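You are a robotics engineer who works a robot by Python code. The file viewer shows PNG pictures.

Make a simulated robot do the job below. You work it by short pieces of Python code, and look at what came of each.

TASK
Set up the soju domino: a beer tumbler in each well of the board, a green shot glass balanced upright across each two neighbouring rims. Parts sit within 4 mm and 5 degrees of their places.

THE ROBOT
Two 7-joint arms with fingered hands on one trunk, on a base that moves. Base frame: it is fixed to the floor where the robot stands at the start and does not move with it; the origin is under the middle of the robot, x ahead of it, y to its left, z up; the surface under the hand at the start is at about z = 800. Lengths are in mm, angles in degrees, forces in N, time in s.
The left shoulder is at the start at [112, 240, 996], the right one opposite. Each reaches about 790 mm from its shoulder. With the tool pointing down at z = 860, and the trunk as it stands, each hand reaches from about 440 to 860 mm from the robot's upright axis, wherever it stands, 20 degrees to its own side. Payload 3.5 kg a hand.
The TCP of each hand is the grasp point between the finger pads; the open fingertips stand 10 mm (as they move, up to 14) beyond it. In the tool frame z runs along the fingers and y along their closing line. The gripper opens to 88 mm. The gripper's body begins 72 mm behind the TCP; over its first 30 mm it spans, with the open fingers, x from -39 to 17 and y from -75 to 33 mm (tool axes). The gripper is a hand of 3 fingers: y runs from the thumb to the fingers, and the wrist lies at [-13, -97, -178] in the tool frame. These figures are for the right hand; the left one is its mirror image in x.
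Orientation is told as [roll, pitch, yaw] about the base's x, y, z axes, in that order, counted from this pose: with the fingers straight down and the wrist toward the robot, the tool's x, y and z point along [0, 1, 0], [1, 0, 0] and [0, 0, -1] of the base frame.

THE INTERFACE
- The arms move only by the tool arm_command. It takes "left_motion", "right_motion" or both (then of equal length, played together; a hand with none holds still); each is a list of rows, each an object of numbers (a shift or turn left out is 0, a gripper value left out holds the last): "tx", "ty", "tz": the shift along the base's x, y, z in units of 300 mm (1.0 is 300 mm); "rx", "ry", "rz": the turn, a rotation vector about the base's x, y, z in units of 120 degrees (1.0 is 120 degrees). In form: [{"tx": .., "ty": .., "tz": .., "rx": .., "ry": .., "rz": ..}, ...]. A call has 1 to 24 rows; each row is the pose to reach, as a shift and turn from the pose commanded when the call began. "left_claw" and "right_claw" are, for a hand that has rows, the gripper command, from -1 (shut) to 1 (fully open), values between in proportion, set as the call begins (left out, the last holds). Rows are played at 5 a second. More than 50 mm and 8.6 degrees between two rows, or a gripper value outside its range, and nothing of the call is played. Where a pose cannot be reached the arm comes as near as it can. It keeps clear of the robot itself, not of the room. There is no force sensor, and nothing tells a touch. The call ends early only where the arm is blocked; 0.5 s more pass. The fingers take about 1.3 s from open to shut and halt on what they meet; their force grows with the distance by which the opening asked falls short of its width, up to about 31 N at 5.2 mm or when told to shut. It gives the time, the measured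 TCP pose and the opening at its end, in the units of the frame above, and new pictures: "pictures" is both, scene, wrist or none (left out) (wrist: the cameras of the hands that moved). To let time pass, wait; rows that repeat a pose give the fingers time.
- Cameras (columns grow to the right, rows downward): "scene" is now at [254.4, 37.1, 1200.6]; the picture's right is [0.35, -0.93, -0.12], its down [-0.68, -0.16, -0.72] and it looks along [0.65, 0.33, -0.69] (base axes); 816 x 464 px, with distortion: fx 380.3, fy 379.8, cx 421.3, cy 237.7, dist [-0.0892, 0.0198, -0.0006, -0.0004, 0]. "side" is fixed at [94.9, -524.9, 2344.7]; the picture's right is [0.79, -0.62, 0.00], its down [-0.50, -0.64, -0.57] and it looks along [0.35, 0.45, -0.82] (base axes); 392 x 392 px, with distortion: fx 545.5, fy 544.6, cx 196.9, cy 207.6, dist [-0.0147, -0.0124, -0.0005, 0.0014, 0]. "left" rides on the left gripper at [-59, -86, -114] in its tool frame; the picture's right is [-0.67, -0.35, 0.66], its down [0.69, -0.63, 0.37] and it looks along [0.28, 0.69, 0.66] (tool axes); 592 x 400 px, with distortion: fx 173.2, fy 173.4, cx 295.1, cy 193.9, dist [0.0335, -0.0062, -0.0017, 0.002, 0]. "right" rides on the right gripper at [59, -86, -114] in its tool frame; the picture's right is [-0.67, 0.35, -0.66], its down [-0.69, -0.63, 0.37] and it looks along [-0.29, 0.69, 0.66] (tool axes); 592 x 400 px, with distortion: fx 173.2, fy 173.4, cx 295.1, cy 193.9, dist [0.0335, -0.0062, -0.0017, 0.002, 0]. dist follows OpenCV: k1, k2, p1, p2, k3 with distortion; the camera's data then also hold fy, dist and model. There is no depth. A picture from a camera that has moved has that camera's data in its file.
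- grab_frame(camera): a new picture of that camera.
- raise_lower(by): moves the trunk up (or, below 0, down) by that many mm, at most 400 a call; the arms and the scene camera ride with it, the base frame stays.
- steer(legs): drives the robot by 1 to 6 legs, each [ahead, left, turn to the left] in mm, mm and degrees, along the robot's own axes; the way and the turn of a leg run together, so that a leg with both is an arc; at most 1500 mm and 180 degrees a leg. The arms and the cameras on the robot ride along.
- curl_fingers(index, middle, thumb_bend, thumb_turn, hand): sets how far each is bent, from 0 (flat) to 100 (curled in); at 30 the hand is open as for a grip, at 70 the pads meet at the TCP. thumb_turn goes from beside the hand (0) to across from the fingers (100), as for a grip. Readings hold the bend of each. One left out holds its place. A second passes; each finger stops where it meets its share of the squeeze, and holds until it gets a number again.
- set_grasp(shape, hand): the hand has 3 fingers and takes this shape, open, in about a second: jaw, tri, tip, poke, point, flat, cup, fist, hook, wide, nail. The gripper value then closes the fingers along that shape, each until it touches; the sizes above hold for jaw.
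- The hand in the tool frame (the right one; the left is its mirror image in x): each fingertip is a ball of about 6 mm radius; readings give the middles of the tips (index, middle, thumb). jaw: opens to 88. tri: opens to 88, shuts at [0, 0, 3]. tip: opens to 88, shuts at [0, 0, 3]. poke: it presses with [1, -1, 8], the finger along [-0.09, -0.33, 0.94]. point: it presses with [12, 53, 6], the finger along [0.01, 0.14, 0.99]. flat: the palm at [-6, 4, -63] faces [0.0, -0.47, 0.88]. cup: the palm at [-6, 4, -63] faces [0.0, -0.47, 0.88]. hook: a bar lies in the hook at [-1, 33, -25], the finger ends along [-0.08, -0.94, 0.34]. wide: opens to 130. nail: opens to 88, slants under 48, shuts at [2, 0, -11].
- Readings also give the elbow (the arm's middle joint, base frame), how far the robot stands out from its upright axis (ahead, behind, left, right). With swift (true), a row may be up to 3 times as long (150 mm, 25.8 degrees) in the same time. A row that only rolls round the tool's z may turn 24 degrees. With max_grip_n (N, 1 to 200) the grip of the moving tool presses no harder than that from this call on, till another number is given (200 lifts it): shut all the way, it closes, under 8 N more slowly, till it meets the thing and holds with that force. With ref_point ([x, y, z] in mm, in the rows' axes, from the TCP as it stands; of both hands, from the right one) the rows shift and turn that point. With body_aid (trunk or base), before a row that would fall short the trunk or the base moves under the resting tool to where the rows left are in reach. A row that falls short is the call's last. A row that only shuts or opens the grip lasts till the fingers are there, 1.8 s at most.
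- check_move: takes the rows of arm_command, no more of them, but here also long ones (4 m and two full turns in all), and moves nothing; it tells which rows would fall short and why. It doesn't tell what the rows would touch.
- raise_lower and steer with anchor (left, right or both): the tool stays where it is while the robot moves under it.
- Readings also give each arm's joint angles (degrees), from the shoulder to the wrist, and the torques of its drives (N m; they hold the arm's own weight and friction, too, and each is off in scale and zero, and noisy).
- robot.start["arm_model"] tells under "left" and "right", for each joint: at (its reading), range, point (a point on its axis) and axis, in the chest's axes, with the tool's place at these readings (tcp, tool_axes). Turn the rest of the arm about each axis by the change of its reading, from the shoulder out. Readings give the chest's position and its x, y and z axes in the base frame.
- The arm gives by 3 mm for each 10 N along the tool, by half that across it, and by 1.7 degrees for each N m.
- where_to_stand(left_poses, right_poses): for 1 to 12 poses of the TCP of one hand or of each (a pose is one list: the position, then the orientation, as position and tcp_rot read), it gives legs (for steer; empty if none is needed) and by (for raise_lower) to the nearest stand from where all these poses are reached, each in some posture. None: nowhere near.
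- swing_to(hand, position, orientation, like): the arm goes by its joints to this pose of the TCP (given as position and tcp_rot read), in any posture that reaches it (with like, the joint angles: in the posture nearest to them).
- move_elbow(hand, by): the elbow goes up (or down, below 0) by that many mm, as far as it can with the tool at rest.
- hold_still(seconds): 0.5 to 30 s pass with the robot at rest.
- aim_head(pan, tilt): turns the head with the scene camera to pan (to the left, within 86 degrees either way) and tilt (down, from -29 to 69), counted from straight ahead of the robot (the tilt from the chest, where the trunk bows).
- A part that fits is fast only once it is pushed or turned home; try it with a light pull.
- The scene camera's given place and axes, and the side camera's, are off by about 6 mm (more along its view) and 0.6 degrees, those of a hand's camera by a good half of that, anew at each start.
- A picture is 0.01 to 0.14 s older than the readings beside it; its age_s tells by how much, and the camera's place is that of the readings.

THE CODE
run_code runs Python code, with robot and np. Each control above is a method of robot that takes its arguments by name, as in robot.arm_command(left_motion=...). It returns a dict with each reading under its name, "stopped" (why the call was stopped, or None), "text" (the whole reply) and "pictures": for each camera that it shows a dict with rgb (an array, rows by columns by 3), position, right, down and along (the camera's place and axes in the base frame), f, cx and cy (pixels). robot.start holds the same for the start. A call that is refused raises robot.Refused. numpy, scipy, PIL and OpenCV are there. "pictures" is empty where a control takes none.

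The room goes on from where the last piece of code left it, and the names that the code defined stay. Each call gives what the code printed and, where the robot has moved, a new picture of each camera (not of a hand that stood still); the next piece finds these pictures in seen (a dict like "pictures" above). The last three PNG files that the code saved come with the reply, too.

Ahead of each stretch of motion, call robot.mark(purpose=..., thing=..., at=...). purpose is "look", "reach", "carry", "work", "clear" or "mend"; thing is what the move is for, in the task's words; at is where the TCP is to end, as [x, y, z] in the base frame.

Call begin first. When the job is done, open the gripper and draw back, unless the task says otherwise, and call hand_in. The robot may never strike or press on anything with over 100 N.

Request:
begin()

```text
The code runs in /workdir/runs/start0.
t: 0.0
left_position: [420.1, 362.7, 1105.2]
left_tcp_rot: [0.0, 0.0, 0.0]
left_gripper_width: 87.7
left_shape: jaw
left_bend: [30.0, 30.0, 30.0, 97.0]
left_fingertips: [[-5.2, 48.7, 2.1], [8.7, 50.5, 2.7], [0.1, -50.1, 1.3]]
left_joint angles: [18.8, 106.2, 51.9, 111.3, 145.9, -123.2, 79.9]
left_joint torques: [4.23, 8.71, 3.47, -1.69, -0.13, 0.13, 0.08]
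left_elbow: [156.1, 522.7, 1097.3]
right_position: [400.4, -48.7, 1111.8]
right_tcp_rot: [0.0, 0.0, 0.0]
right_gripper_width: 87.5
right_shape: jaw
right_bend: [30.0, 30.0, 30.0, 97.0]
right_fingertips: [[5.6, 49.1, 1.9], [-9.7, 50.4, 3.1], [0.0, -49.9, 1.1]]
right_joint angles: [151.3, 60.6, -71.5, 116.7, -116.8, 121.6, -131.2]
right_joint torques: [8.75, 1.29, 3.78, -3.9, -0.3, -0.2, 0.0]
right_elbow: [313.8, -342.2, 1238.7]
trunk travel left (down, up): [-100.0, 355.0]
robot x, y, heading: [1.0, -0.4, -0.3]
stands out: [484.0, 241.0, 591.0, 405.0]
chest position: [71.8, 1.1, 1008.7]
chest axes: [[0.9451, -0.0004, -0.3269], [0.0, 1.0, -0.0011], [0.3269, 0.0011, 0.9451]]
head pan, tilt: [21.6, 25.8]
at 0 s; pictures: scene, right, left, side
```

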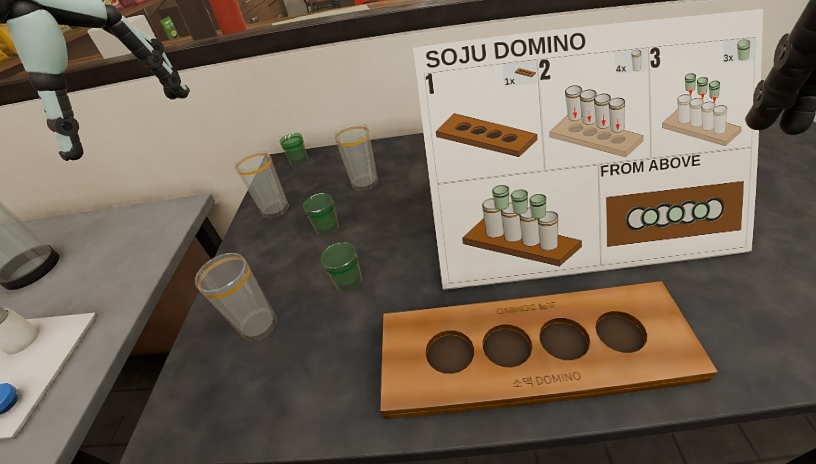

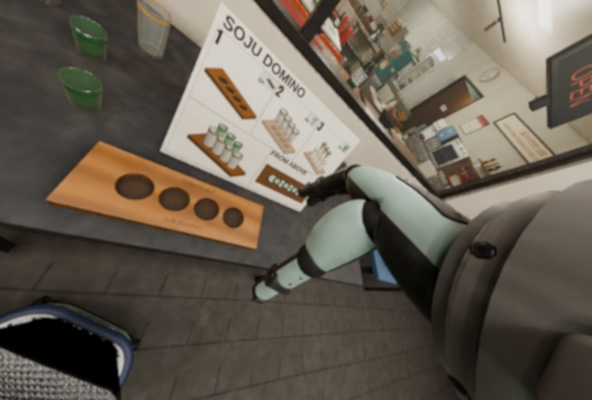

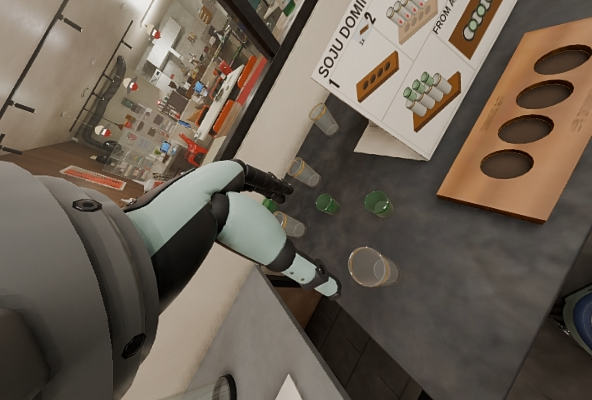

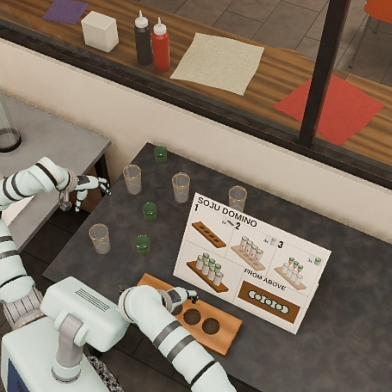

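```python
import numpy as np, cv2, json, os
from PIL import Image
S=robot.start
print(S.keys())
for k,v in S['pictures'].items():
    print(k,{a:(b if a!='rgb' else b.shape) for a,b in v.items()})
print(S['arm_model'])
def save(img,name,scale=1,box=None):
    im=Image.fromarray(img)
    if box: im=im.crop(box)
    im=im.resize((int(im.width*scale),int(im.height*scale)),Image.BICUBIC)
    im.save(name)
save(S['pictures']['scene']['rgb'],'scene0.png',2)
save(S['pictures']['side']['rgb'],'side0.png',4)
save(S['pictures']['left']['rgb'],'left0.png',2.5)
print(os.getcwd())
```

```text
dict_keys(['stopped', 'text', 't', 'left_position', 'left_tcp_rot', 'left_gripper_width', 'left_shape', 'left_bend', 'left_fingertips', 'left_joint angles', 'left_joint torques', 'left_elbow', 'right_position', 'right_tcp_rot', 'right_gripper_width', 'right_shape', 'right_bend', 'right_fingertips', 'right_joint angles', 'right_joint torques', 'right_elbow', 'trunk travel left (down, up)', 'robot x, y, heading', 'stands out', 'chest position', 'chest axes', 'head pan, tilt', 'pictures', 'arm_model'])
scene {'position': array([ 254.4,   37.1, 1200.6]), 'right': array([ 0.3478, -0.9299, -0.1193]), 'down': array([-0.6766, -0.1609, -0.7185]), 'along': array([ 0.649 ,  0.3307, -0.6852]), 'f': 380.3, 'cx': 421.3, 'cy': 237.7, 'fy': 379.8, 'dist': array([-0.0892,  0.0198, -0.0006, -0.0004,  0.    ]), 'model': 'radial', 'age_s': 0.048, 'rgb': (464, 816, 3)}
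right {'position': array([ 316. ,   10.3, 1224.6]), 'right': array([ 0.3503, -0.6694,  0.6551]), 'down': array([-0.6305, -0.6857, -0.3636]), 'along': array([ 0.6927, -0.2856, -0.6623]), 'f': 173.2, 'cx': 295.1, 'cy': 193.9, 'fy': 173.4, 'dist': array([ 0.0335, -0.0062, -0.0017,  0.002 ,  0.    ]), 'model': 'radial', 'age_s': 0.023, 'rgb': (400, 592, 3)}
left {'position': array([ 334.7,  301.6, 1216.6]), 'right': array([-0.3489, -0.6706, -0.6546]), 'down': array([-0.6287,  0.6855, -0.3672]), 'along': array([ 0.695 ,  0.2835, -0.6608]), 'f': 173.2, 'cx': 295.1, 'cy': 193.9, 'fy': 173.4, 'dist': array([ 0.0335, -0.0062, -0.0017,  0.002 ,  0.    ]), 'model': 'radial', 'age_s': 0.029, 'rgb': (400, 592, 3)}
side {'position': array([  94.9, -524.9, 2344.7]), 'right': array([ 0.7874, -0.6164,  0.    ]), 'down': array([-0.5044, -0.6443, -0.5748]), 'along': array([ 0.3543,  0.4526, -0.8183]), 'f': 545.5, 'cx': 196.9, 'cy': 207.6, 'fy': 544.6, 'dist': array([-0.0147, -0.0124, -0.0005,  0.0014,  0.    ]), 'model': 'radial', 'age_s': 0.029, 'rgb': (392, 392, 3)}
{'left': {'at': [18.84, 106.18, 51.87, 111.29, 145.92, -123.21, 79.88], 'range': [[-66.0, 170.0], [-23.0, 147.0], [-147.0, 147.0], [2.0, 144.0], [-164.0, 164.0], [-164.0, 164.0], [-172.0, 172.0]], 'point': [[36.1, 171.9, 0.5], [42.5, 239.0, 1.6], [42.9, 325.7, 27.0], [53.2, 520.3, 112.3], [84.5, 488.8, 197.3], [143.5, 372.8, 341.7], [189.2, 372.8, 311.2]], 'axis': [[0.0014, -0.955, -0.2965], [0.9454, -0.0954, 0.3118], [-0.0044, -0.9598, -0.2806], [0.9449, 0.0879, -0.3152], [-0.3033, 0.5967, -0.7429], [-0.889, -0.1516, -0.4321], [-0.832, -0.0013, 0.5548]], 'slides': [False, False, False, False, False, False, False], 'tcp': [293.7, 360.4, 205.9], 'tool_axes': [[-0.0003, 1.0, 0.0019], [0.9438, -0.0003, 0.3306], [0.3306, 0.0019,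 -0.9438]]}, 'right': {'at': [151.3, 60.59, -71.54, 116.69, -116.79, 121.62, -131.21], 'range': [[-66.0, 170.0], [-23.0, 147.0], [-147.0, 147.0], [2.0, 144.0], [-164.0, 164.0], [-164.0, 164.0], [-172.0, 172.0]], 'point': [[36.2, -174.1, 0.1], [45.7, -230.5, 35.8], [76.9, -272.9, 109.2], [150.9, -346.5, 294.6], [148.7, -256.8, 328.5], [124.3, -64.4, 342.5], [170.0, -64.3, 311.8]], 'axis': [[-0.0007, -0.9557, 0.2945], [0.8788, -0.1411, -0.4559], [0.3463, -0.4688, 0.8126], [-0.9376, -0.1422, 0.3174], [-0.1258, 0.9895, 0.0717], [0.0524, 0.5715, -0.8189], [0.8308, 0.0015, -0.5566]], 'slides': [False, False, False, False, False, False, False], 'tcp': [274.2, -51.4, 206.3], 'tool_axes': [[-0.0011, 1.0, 0.0011], [0.9445, 0.0006, 0.3286], [0.3286, 0.0014, -0.9445]]}}
/workdir/runs/start0
at 0 s; pictures: scene0.png, side0.png, left0.png
```

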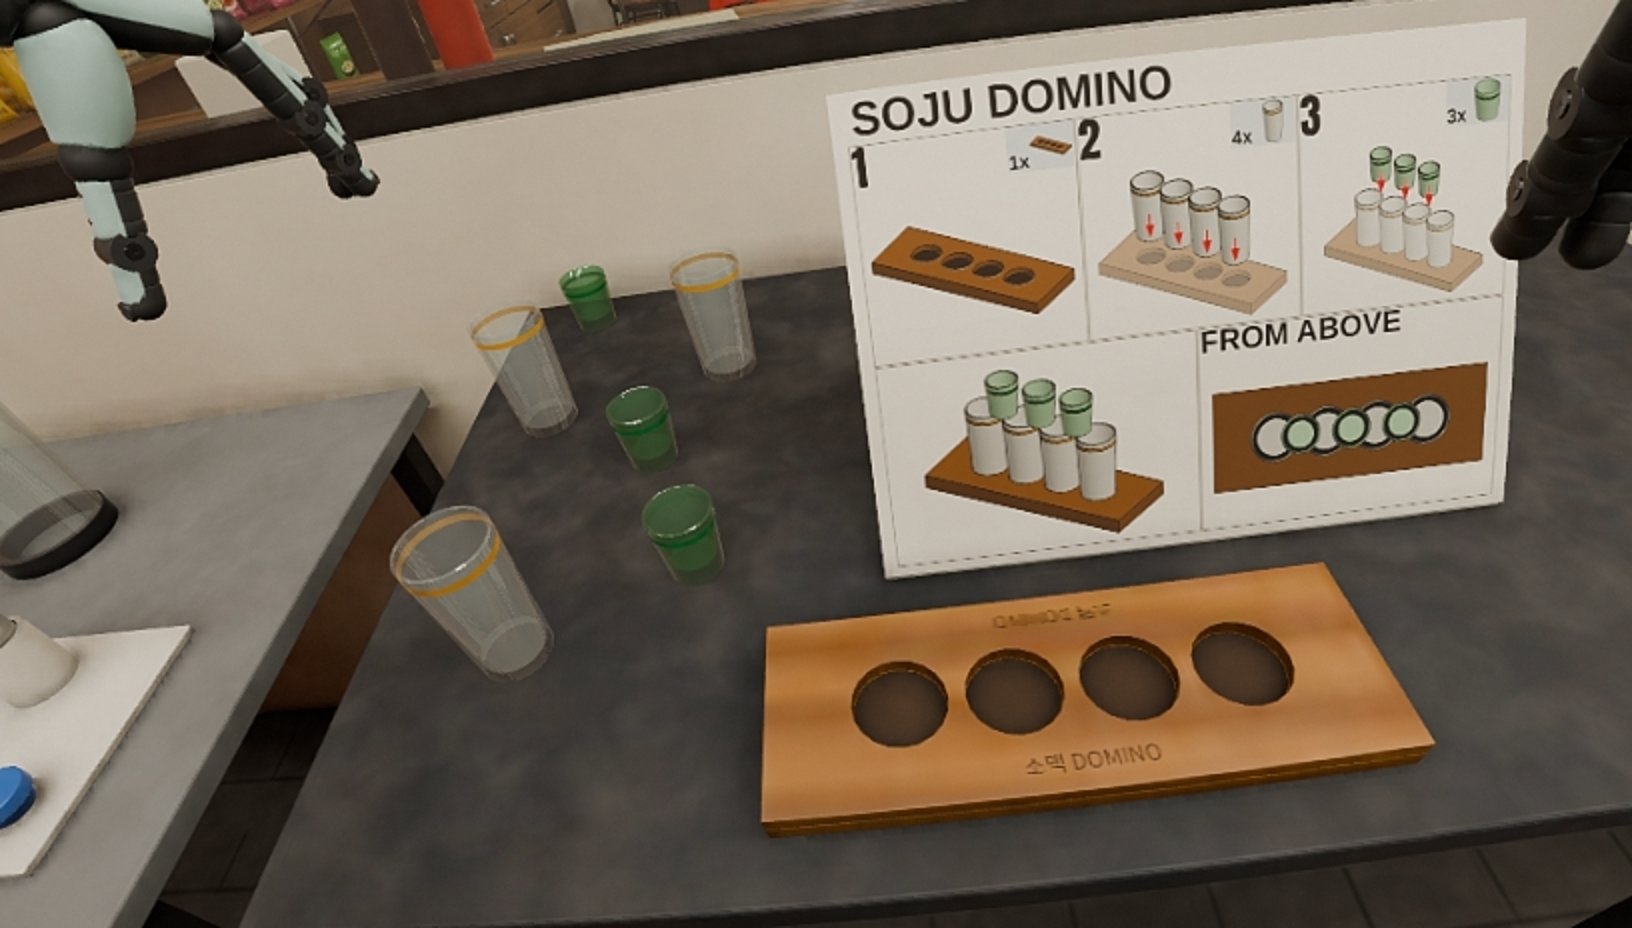

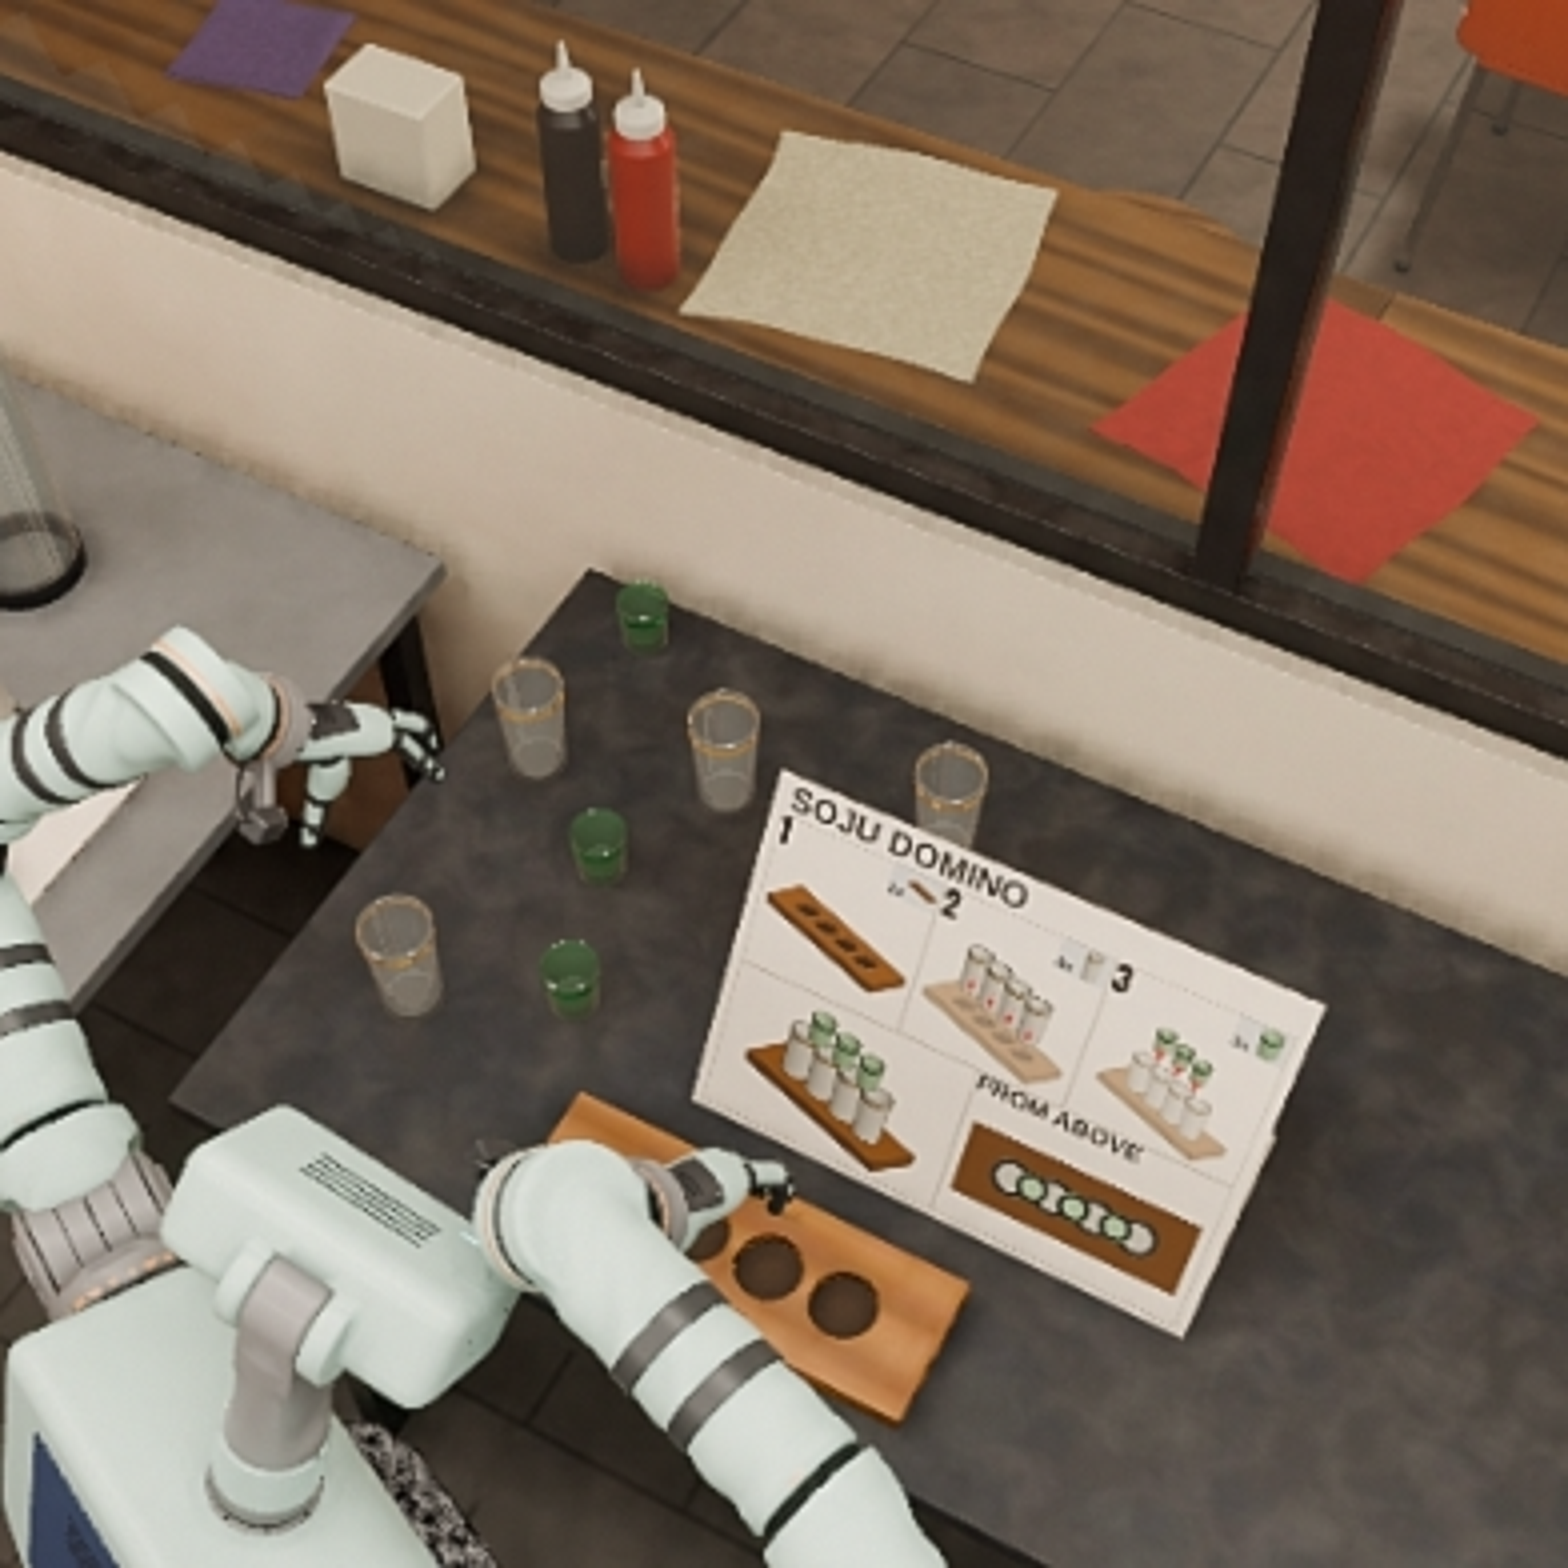

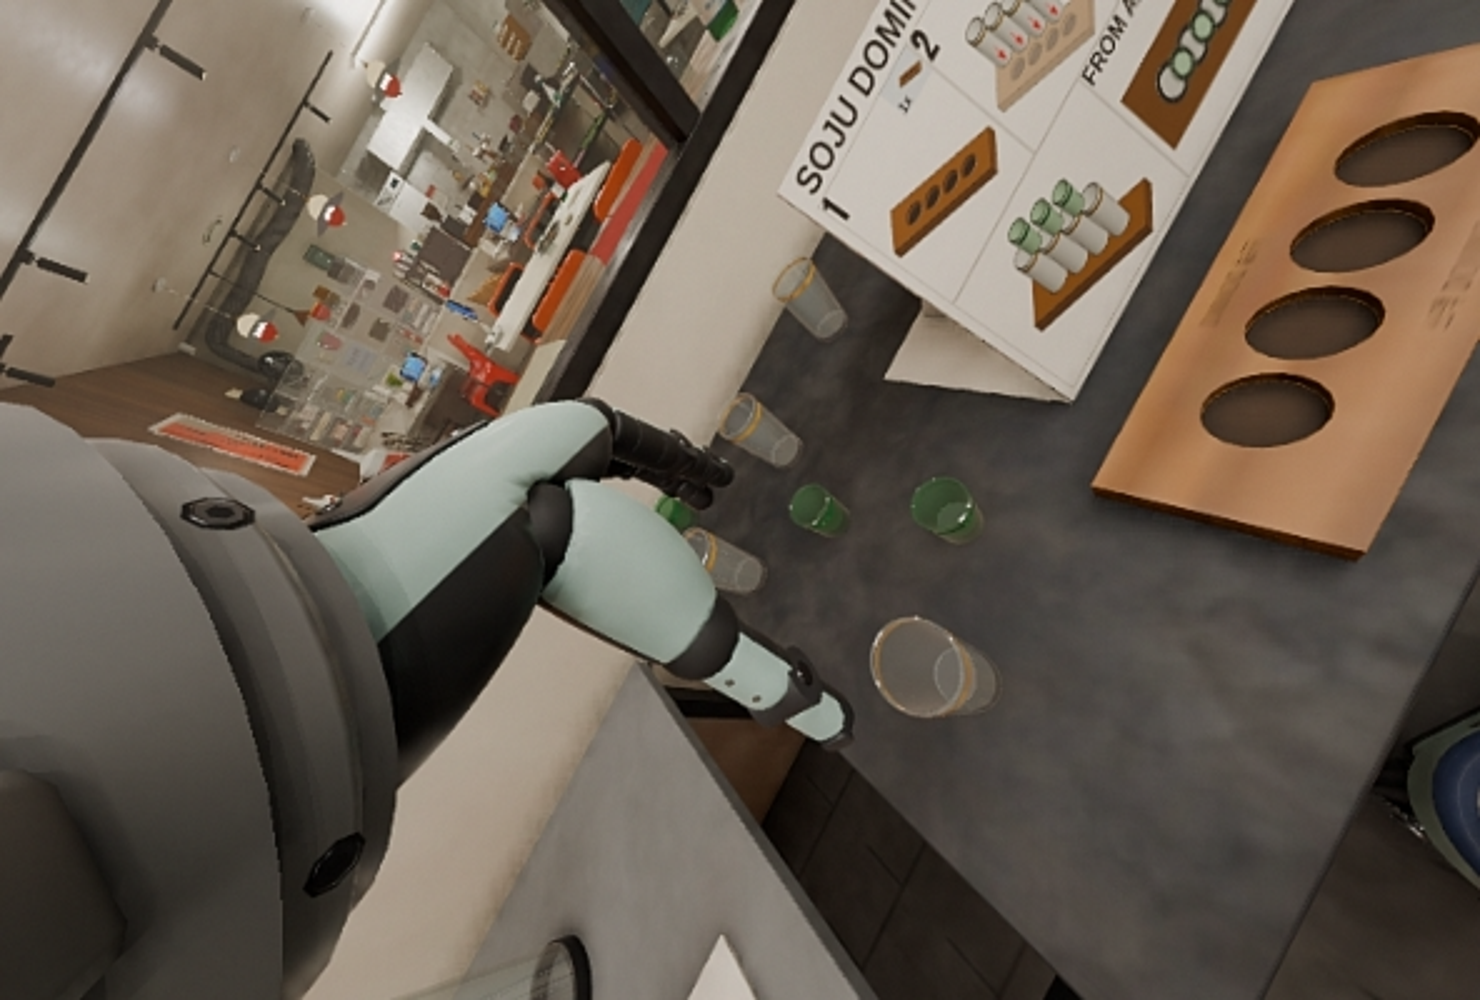

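```python
from scipy.spatial.transform import Rotation as Rot
from scipy.optimize import least_squares
import time
def camRt(c):
    R=np.array([c['right'],c['down'],c['along']],float)
    U,_,Vt=np.linalg.svd(R); R=U@Vt
    return R,np.array(c['position'],float)
def proj(c,P):
    R,t=camRt(c); P=np.atleast_2d(P).astype(float)
    q=(P-t)@R.T
    x=q[:,0]/q[:,2]; y=q[:,1]/q[:,2]
    k1,k2,p1,p2,k3=c['dist']; r2=x*x+y*y
    d=1+k1*r2+k2*r2**2+k3*r2**3
    xd=x*d+2*p1*x*y+p2*(r2+2*x*x); yd=y*d+p1*(r2+2*y*y)+2*p2*x*y
    return np.stack([c['f']*xd+c['cx'],c['fy']*yd+c['cy']],1)
def ray(c,uv):
    R,t=camRt(c); uv=np.atleast_2d(uv).astype(float)
    xd=(uv[:,0]-c['cx'])/c['f']; yd=(uv[:,1]-c['cy'])/c['fy']
    k1,k2,p1,p2,k3=c['dist']; x=xd.copy(); y=yd.copy()
    for i in range(40):
        r2=x*x+y*y; d=1+k1*r2+k2*r2**2+k3*r2**3
        x=(xd-2*p1*x*y-p2*(r2+2*x*x))/d; y=(yd-p1*(r2+2*y*y)-2*p2*x*y)/d
    D=np.stack([x,y,np.ones_like(x)],1)@R
    return t,D/np.linalg.norm(D,axis=1)[:,None]
def onz(c,uv,z):
    t,D=ray(c,uv); s=(z-t[2])/D[:,2]; return t+D*s[:,None]
def tri(obs):
    A=np.zeros((3,3)); b=np.zeros(3)
    for c,uv in obs:
        t,D=ray(c,uv); D=D[0]; M=np.eye(3)-np.outer(D,D); A+=M; b+=M@t
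    P=np.linalg.solve(A,b)
    return P,[np.round(proj(c,P)[0]-uv,1) for c,uv in obs]
def grab(cam,n=4):
    fr=[robot.grab_frame(camera=cam)['pictures'][cam] for i in range(n)]
    c=dict(fr[-1]); c['rgb']=np.mean([f['rgb'].astype(float) for f in fr],0).round().astype(np.uint8)
    return c
C0={k:grab(k,5) for k in ['scene','side','left','right']}
for k in C0: print(k,C0[k]['position'],C0[k]['along'])
sc,sd,lf,rt=[C0[k] for k in ['scene','side','left','right']]
def s2(u,v): return np.array([u/2-.5+.25,v/2-.5+.25])
def s4(u,v): return np.array([(u+.5)/4-.5,(v+.5)/4-.5])
def s25(u,v): return np.array([(u+.5)/2.5-.5,(v+.5)/2.5-.5])
pts={
'bFL':[(sc,s2(767,628)),(sd,s4(583,1093)),(lf,s25(1092,486))],
'bFR':[(sc,s2(1324,563)),(sd,s4(969,1282)),(lf,s25(1312,83))],
'bNL':[(sc,s2(762,823)),(lf,s25(1366,553))],
'cardTL':[(sc,s2(827,94)),(sd,s4(783,771)),(lf,s25(779,192))],
'cardBL':[(sc,s2(886,577)),(sd,s4(694,1100)),(lf,s25(1072,401))],
'cardTR':[(sc,s2(1526,18)),(sd,s4(1325,1006))],
'cardBR':[(sc,s2(1502,503)),(sd,s4(1185,1336))],
'T1':[(sc,s2(445,546)),(sd,s4(396,928)),(lf,s25(916,666))],
'T2':[(sc,s2(506,322)),(sd,s4(528,686))],
'T3':[(sc,s2(704,264)),(sd,s4(723,717)),(lf,s25(738,415))],
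'T4':[(sd,s4(952,771)),(lf,s25(793,280))],
'G1':[(sc,s2(678,511)),(sd,s4(571,964)),(lf,s25(938,505))],
'G2':[(sc,s2(637,406)),(sd,s4(598,832)),(lf,s25(810,506))],
'G3':[(sc,s2(583,277)),(sd,s4(642,601))],
'W1':[(sc,s2(899,703)),(lf,s25(1267,410))],
'W2':[(sc,s2(1014,691)),(lf,s25(1315,323))],
'W3':[(sc,s2(1129,678)),(lf,s25(1362,235)),(sd,s4(769,1267))],
'W4':[(sc,s2(1242,664)),(lf,s25(1408,148)),(sd,s4(843,1304))],
}
for k,o in pts.items():
    P,r=tri(o); print(k,P.round(1),r)
```

```text
scene [ 254.4   37.1 1200.6] [ 0.649   0.3307 -0.6852]
side [  94.9 -524.9 2344.7] [ 0.3543  0.4526 -0.8183]
left [ 334.7  301.6 1216.6] [ 0.695   0.2835 -0.6608]
right [ 316.    10.3 1224.6] [ 0.6927 -0.2856 -0.6623]
bFL [472.4 218.  824.5] [array([-1.2,  1.1]), array([ 0.4, -0.3]), array([ 0.4, -0.3])]
bFR [606.1 -91.3 826.1] [array([-3. , -0.8]), array([0.6, 0.2]), array([ 2.2, -1.2])]
bNL [364.1 170.7 823.8] [array([-0.6,  0.8]), array([-0.6, -0.6])]
cardTL [ 679.6  226.3 1065.4] [array([-2.3,  0.4]), array([0.6, 0.3]), array([ 0.1, -0.7])]
cardBL [543.1 167.3 805.7] [array([-1.4,  0.5]), array([ 0.6, -0.2]), array([ 0.8, -0.2])]
cardTR [ 844.2 -157.3 1066.4] [array([-1.3, -0.9]), array([0.2, 0.6])]
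cardBR [ 707.2 -217.3  808.1] [array([-1.1, -1.4]), array([-0.1,  0.8])]
T1 [420.7 385.9 907. ] [array([-3.2,  1.8]), array([ 0.8, -0. ]), array([-0.3, -0.9])]
T2 [640.1 523.1 904.6] [array([-2.9,  0.3]), array([1.3, 0.4])]
T3 [746.9 390.9 907.6] [array([-3. , -0.1]), array([1.2, 0.9]), array([-0.3, -0.2])]
T4 [861.1 236.  902. ] [array([0.1, 0.8]), array([-0.9,  0. ])]
G1 [524.6 303.9 852.8] [array([-2.4,  0.6]), array([0.7, 0.2]), array([ 0. , -0.5])]
G2 [616.6 395.4 853.7] [array([-2.9,  0.8]), array([0.9, 0.2]), array([ 0. , -0.6])]
G3 [795.  576.1 854.8] [array([-2.8, -0.1]), array([1.4, 0.6])]
W1 [447.3 125.1 825.3] [array([-0.4,  0.7]), array([-0.4, -0.5])]
W2 [472.5  67.2 824.2] [array([-0.3,  0.6]), array([-0.3, -0.4])]
W3 [496.1  10.5 826.3] [array([-1.4, -0.1]), array([ 1. , -0.4]), array([0.3, 0.1])]
W4 [520.9 -46.7 826.6] [array([-1.7, -0.6]), array([ 1.4, -0.5]), array([0.3, 0.1])]
at 0 s; pictures: none, as the robot has not moved
```

```python
def crop(c,box,scale,name,grid=10,gamma=1.0,over=None):
    img=c['rgb']
    x0,y0,x1,y1=box
    im=cv2.resize(img[y0:y1,x0:x1],None,fx=scale,fy=scale,interpolation=cv2.INTER_CUBIC)
    if gamma!=1: im=(255*(im/255.)**gamma).astype(np.uint8)
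    im=np.ascontiguousarray(im)
    if over:
        for uv,col in over:
            q=(np.array(uv)-[x0,y0]+.5)*scale-.5
            for p in q:
                if np.all(np.isfinite(p)) and abs(p).max()<1e4: cv2.circle(im,(int(round(p[0]*16)),int(round(p[1]*16))),16,col,-1,cv2.LINE_AA,4)
    if grid:
        for x in range((x0//grid+1)*grid,x1,grid):
            X=int((x-x0+.5)*scale); cv2.line(im,(X,0),(X,8),(255,255,0),1); cv2.putText(im,str(x),(X-12,20),0,0.4,(255,255,0),1)
        for y in range((y0//grid+1)*grid,y1,grid):
            Y=int((y-y0+.5)*scale); cv2.line(im,(0,Y),(8,Y),(255,255,0),1); cv2.putText(im,str(y),(10,Y+4),0,0.4,(255,255,0),1)
    if name: Image.fromarray(im).save(name)
    return im
crop(sc,(180,230,380,355),7,'a.png',gamma=.75)
crop(sc,(225,112,395,245),8,'b.png',gamma=.75)
crop(sc,(370,270,730,425),4,'c.png',gamma=.75,grid=20)
```

```text
at 0 s; pictures: a.png, b.png, c.png
```

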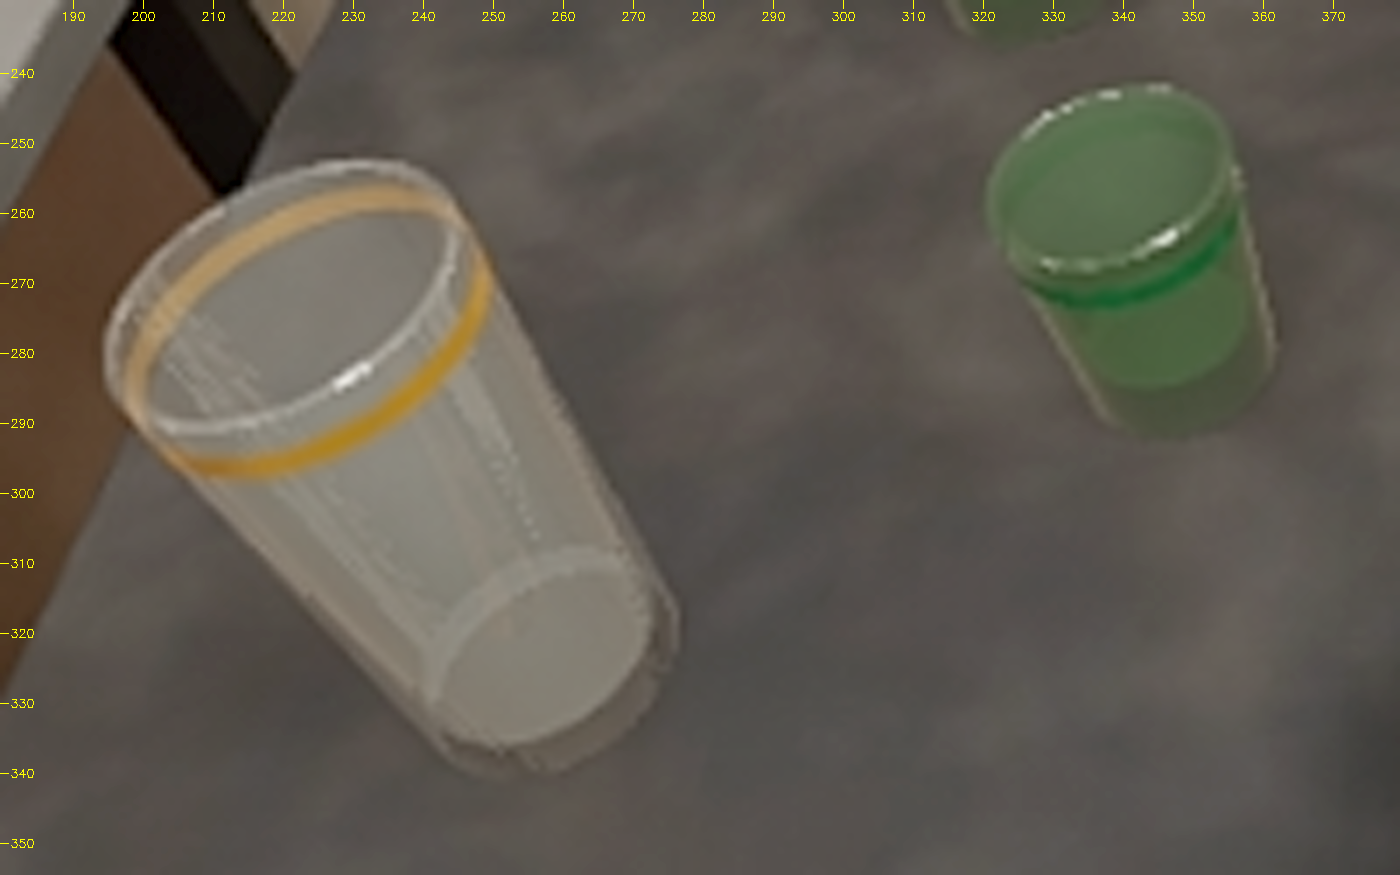

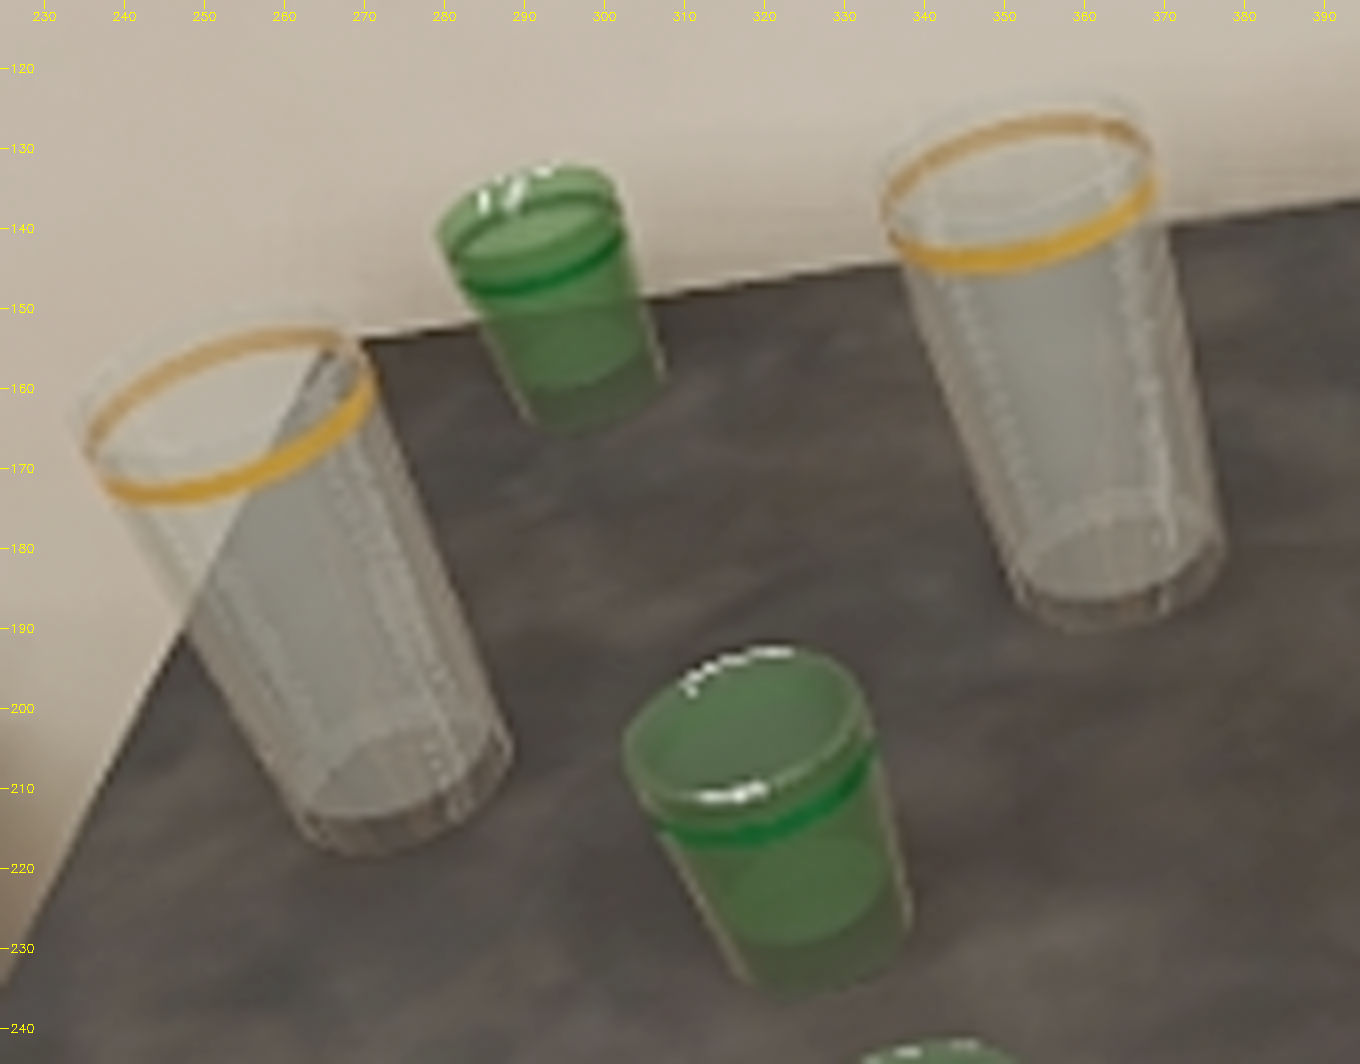

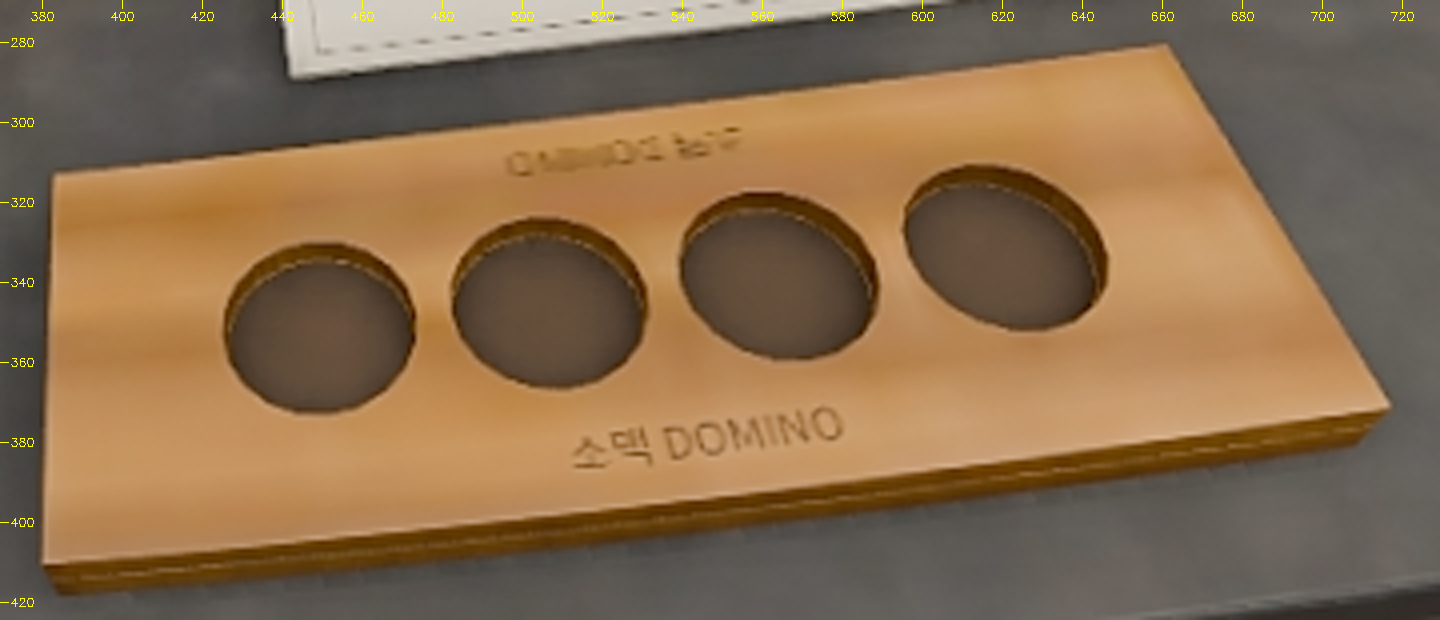

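```python
crop(lf,(255,90,420,300),6,'a.png',gamma=.75)
crop(rt,(35,0,320,260),4.5,'b.png',gamma=.75,grid=20)
crop(sd,(80,135,260,265),8,'c.png',gamma=.75)
```

```text
at 0 s; pictures: a.png, b.png, c.png
```

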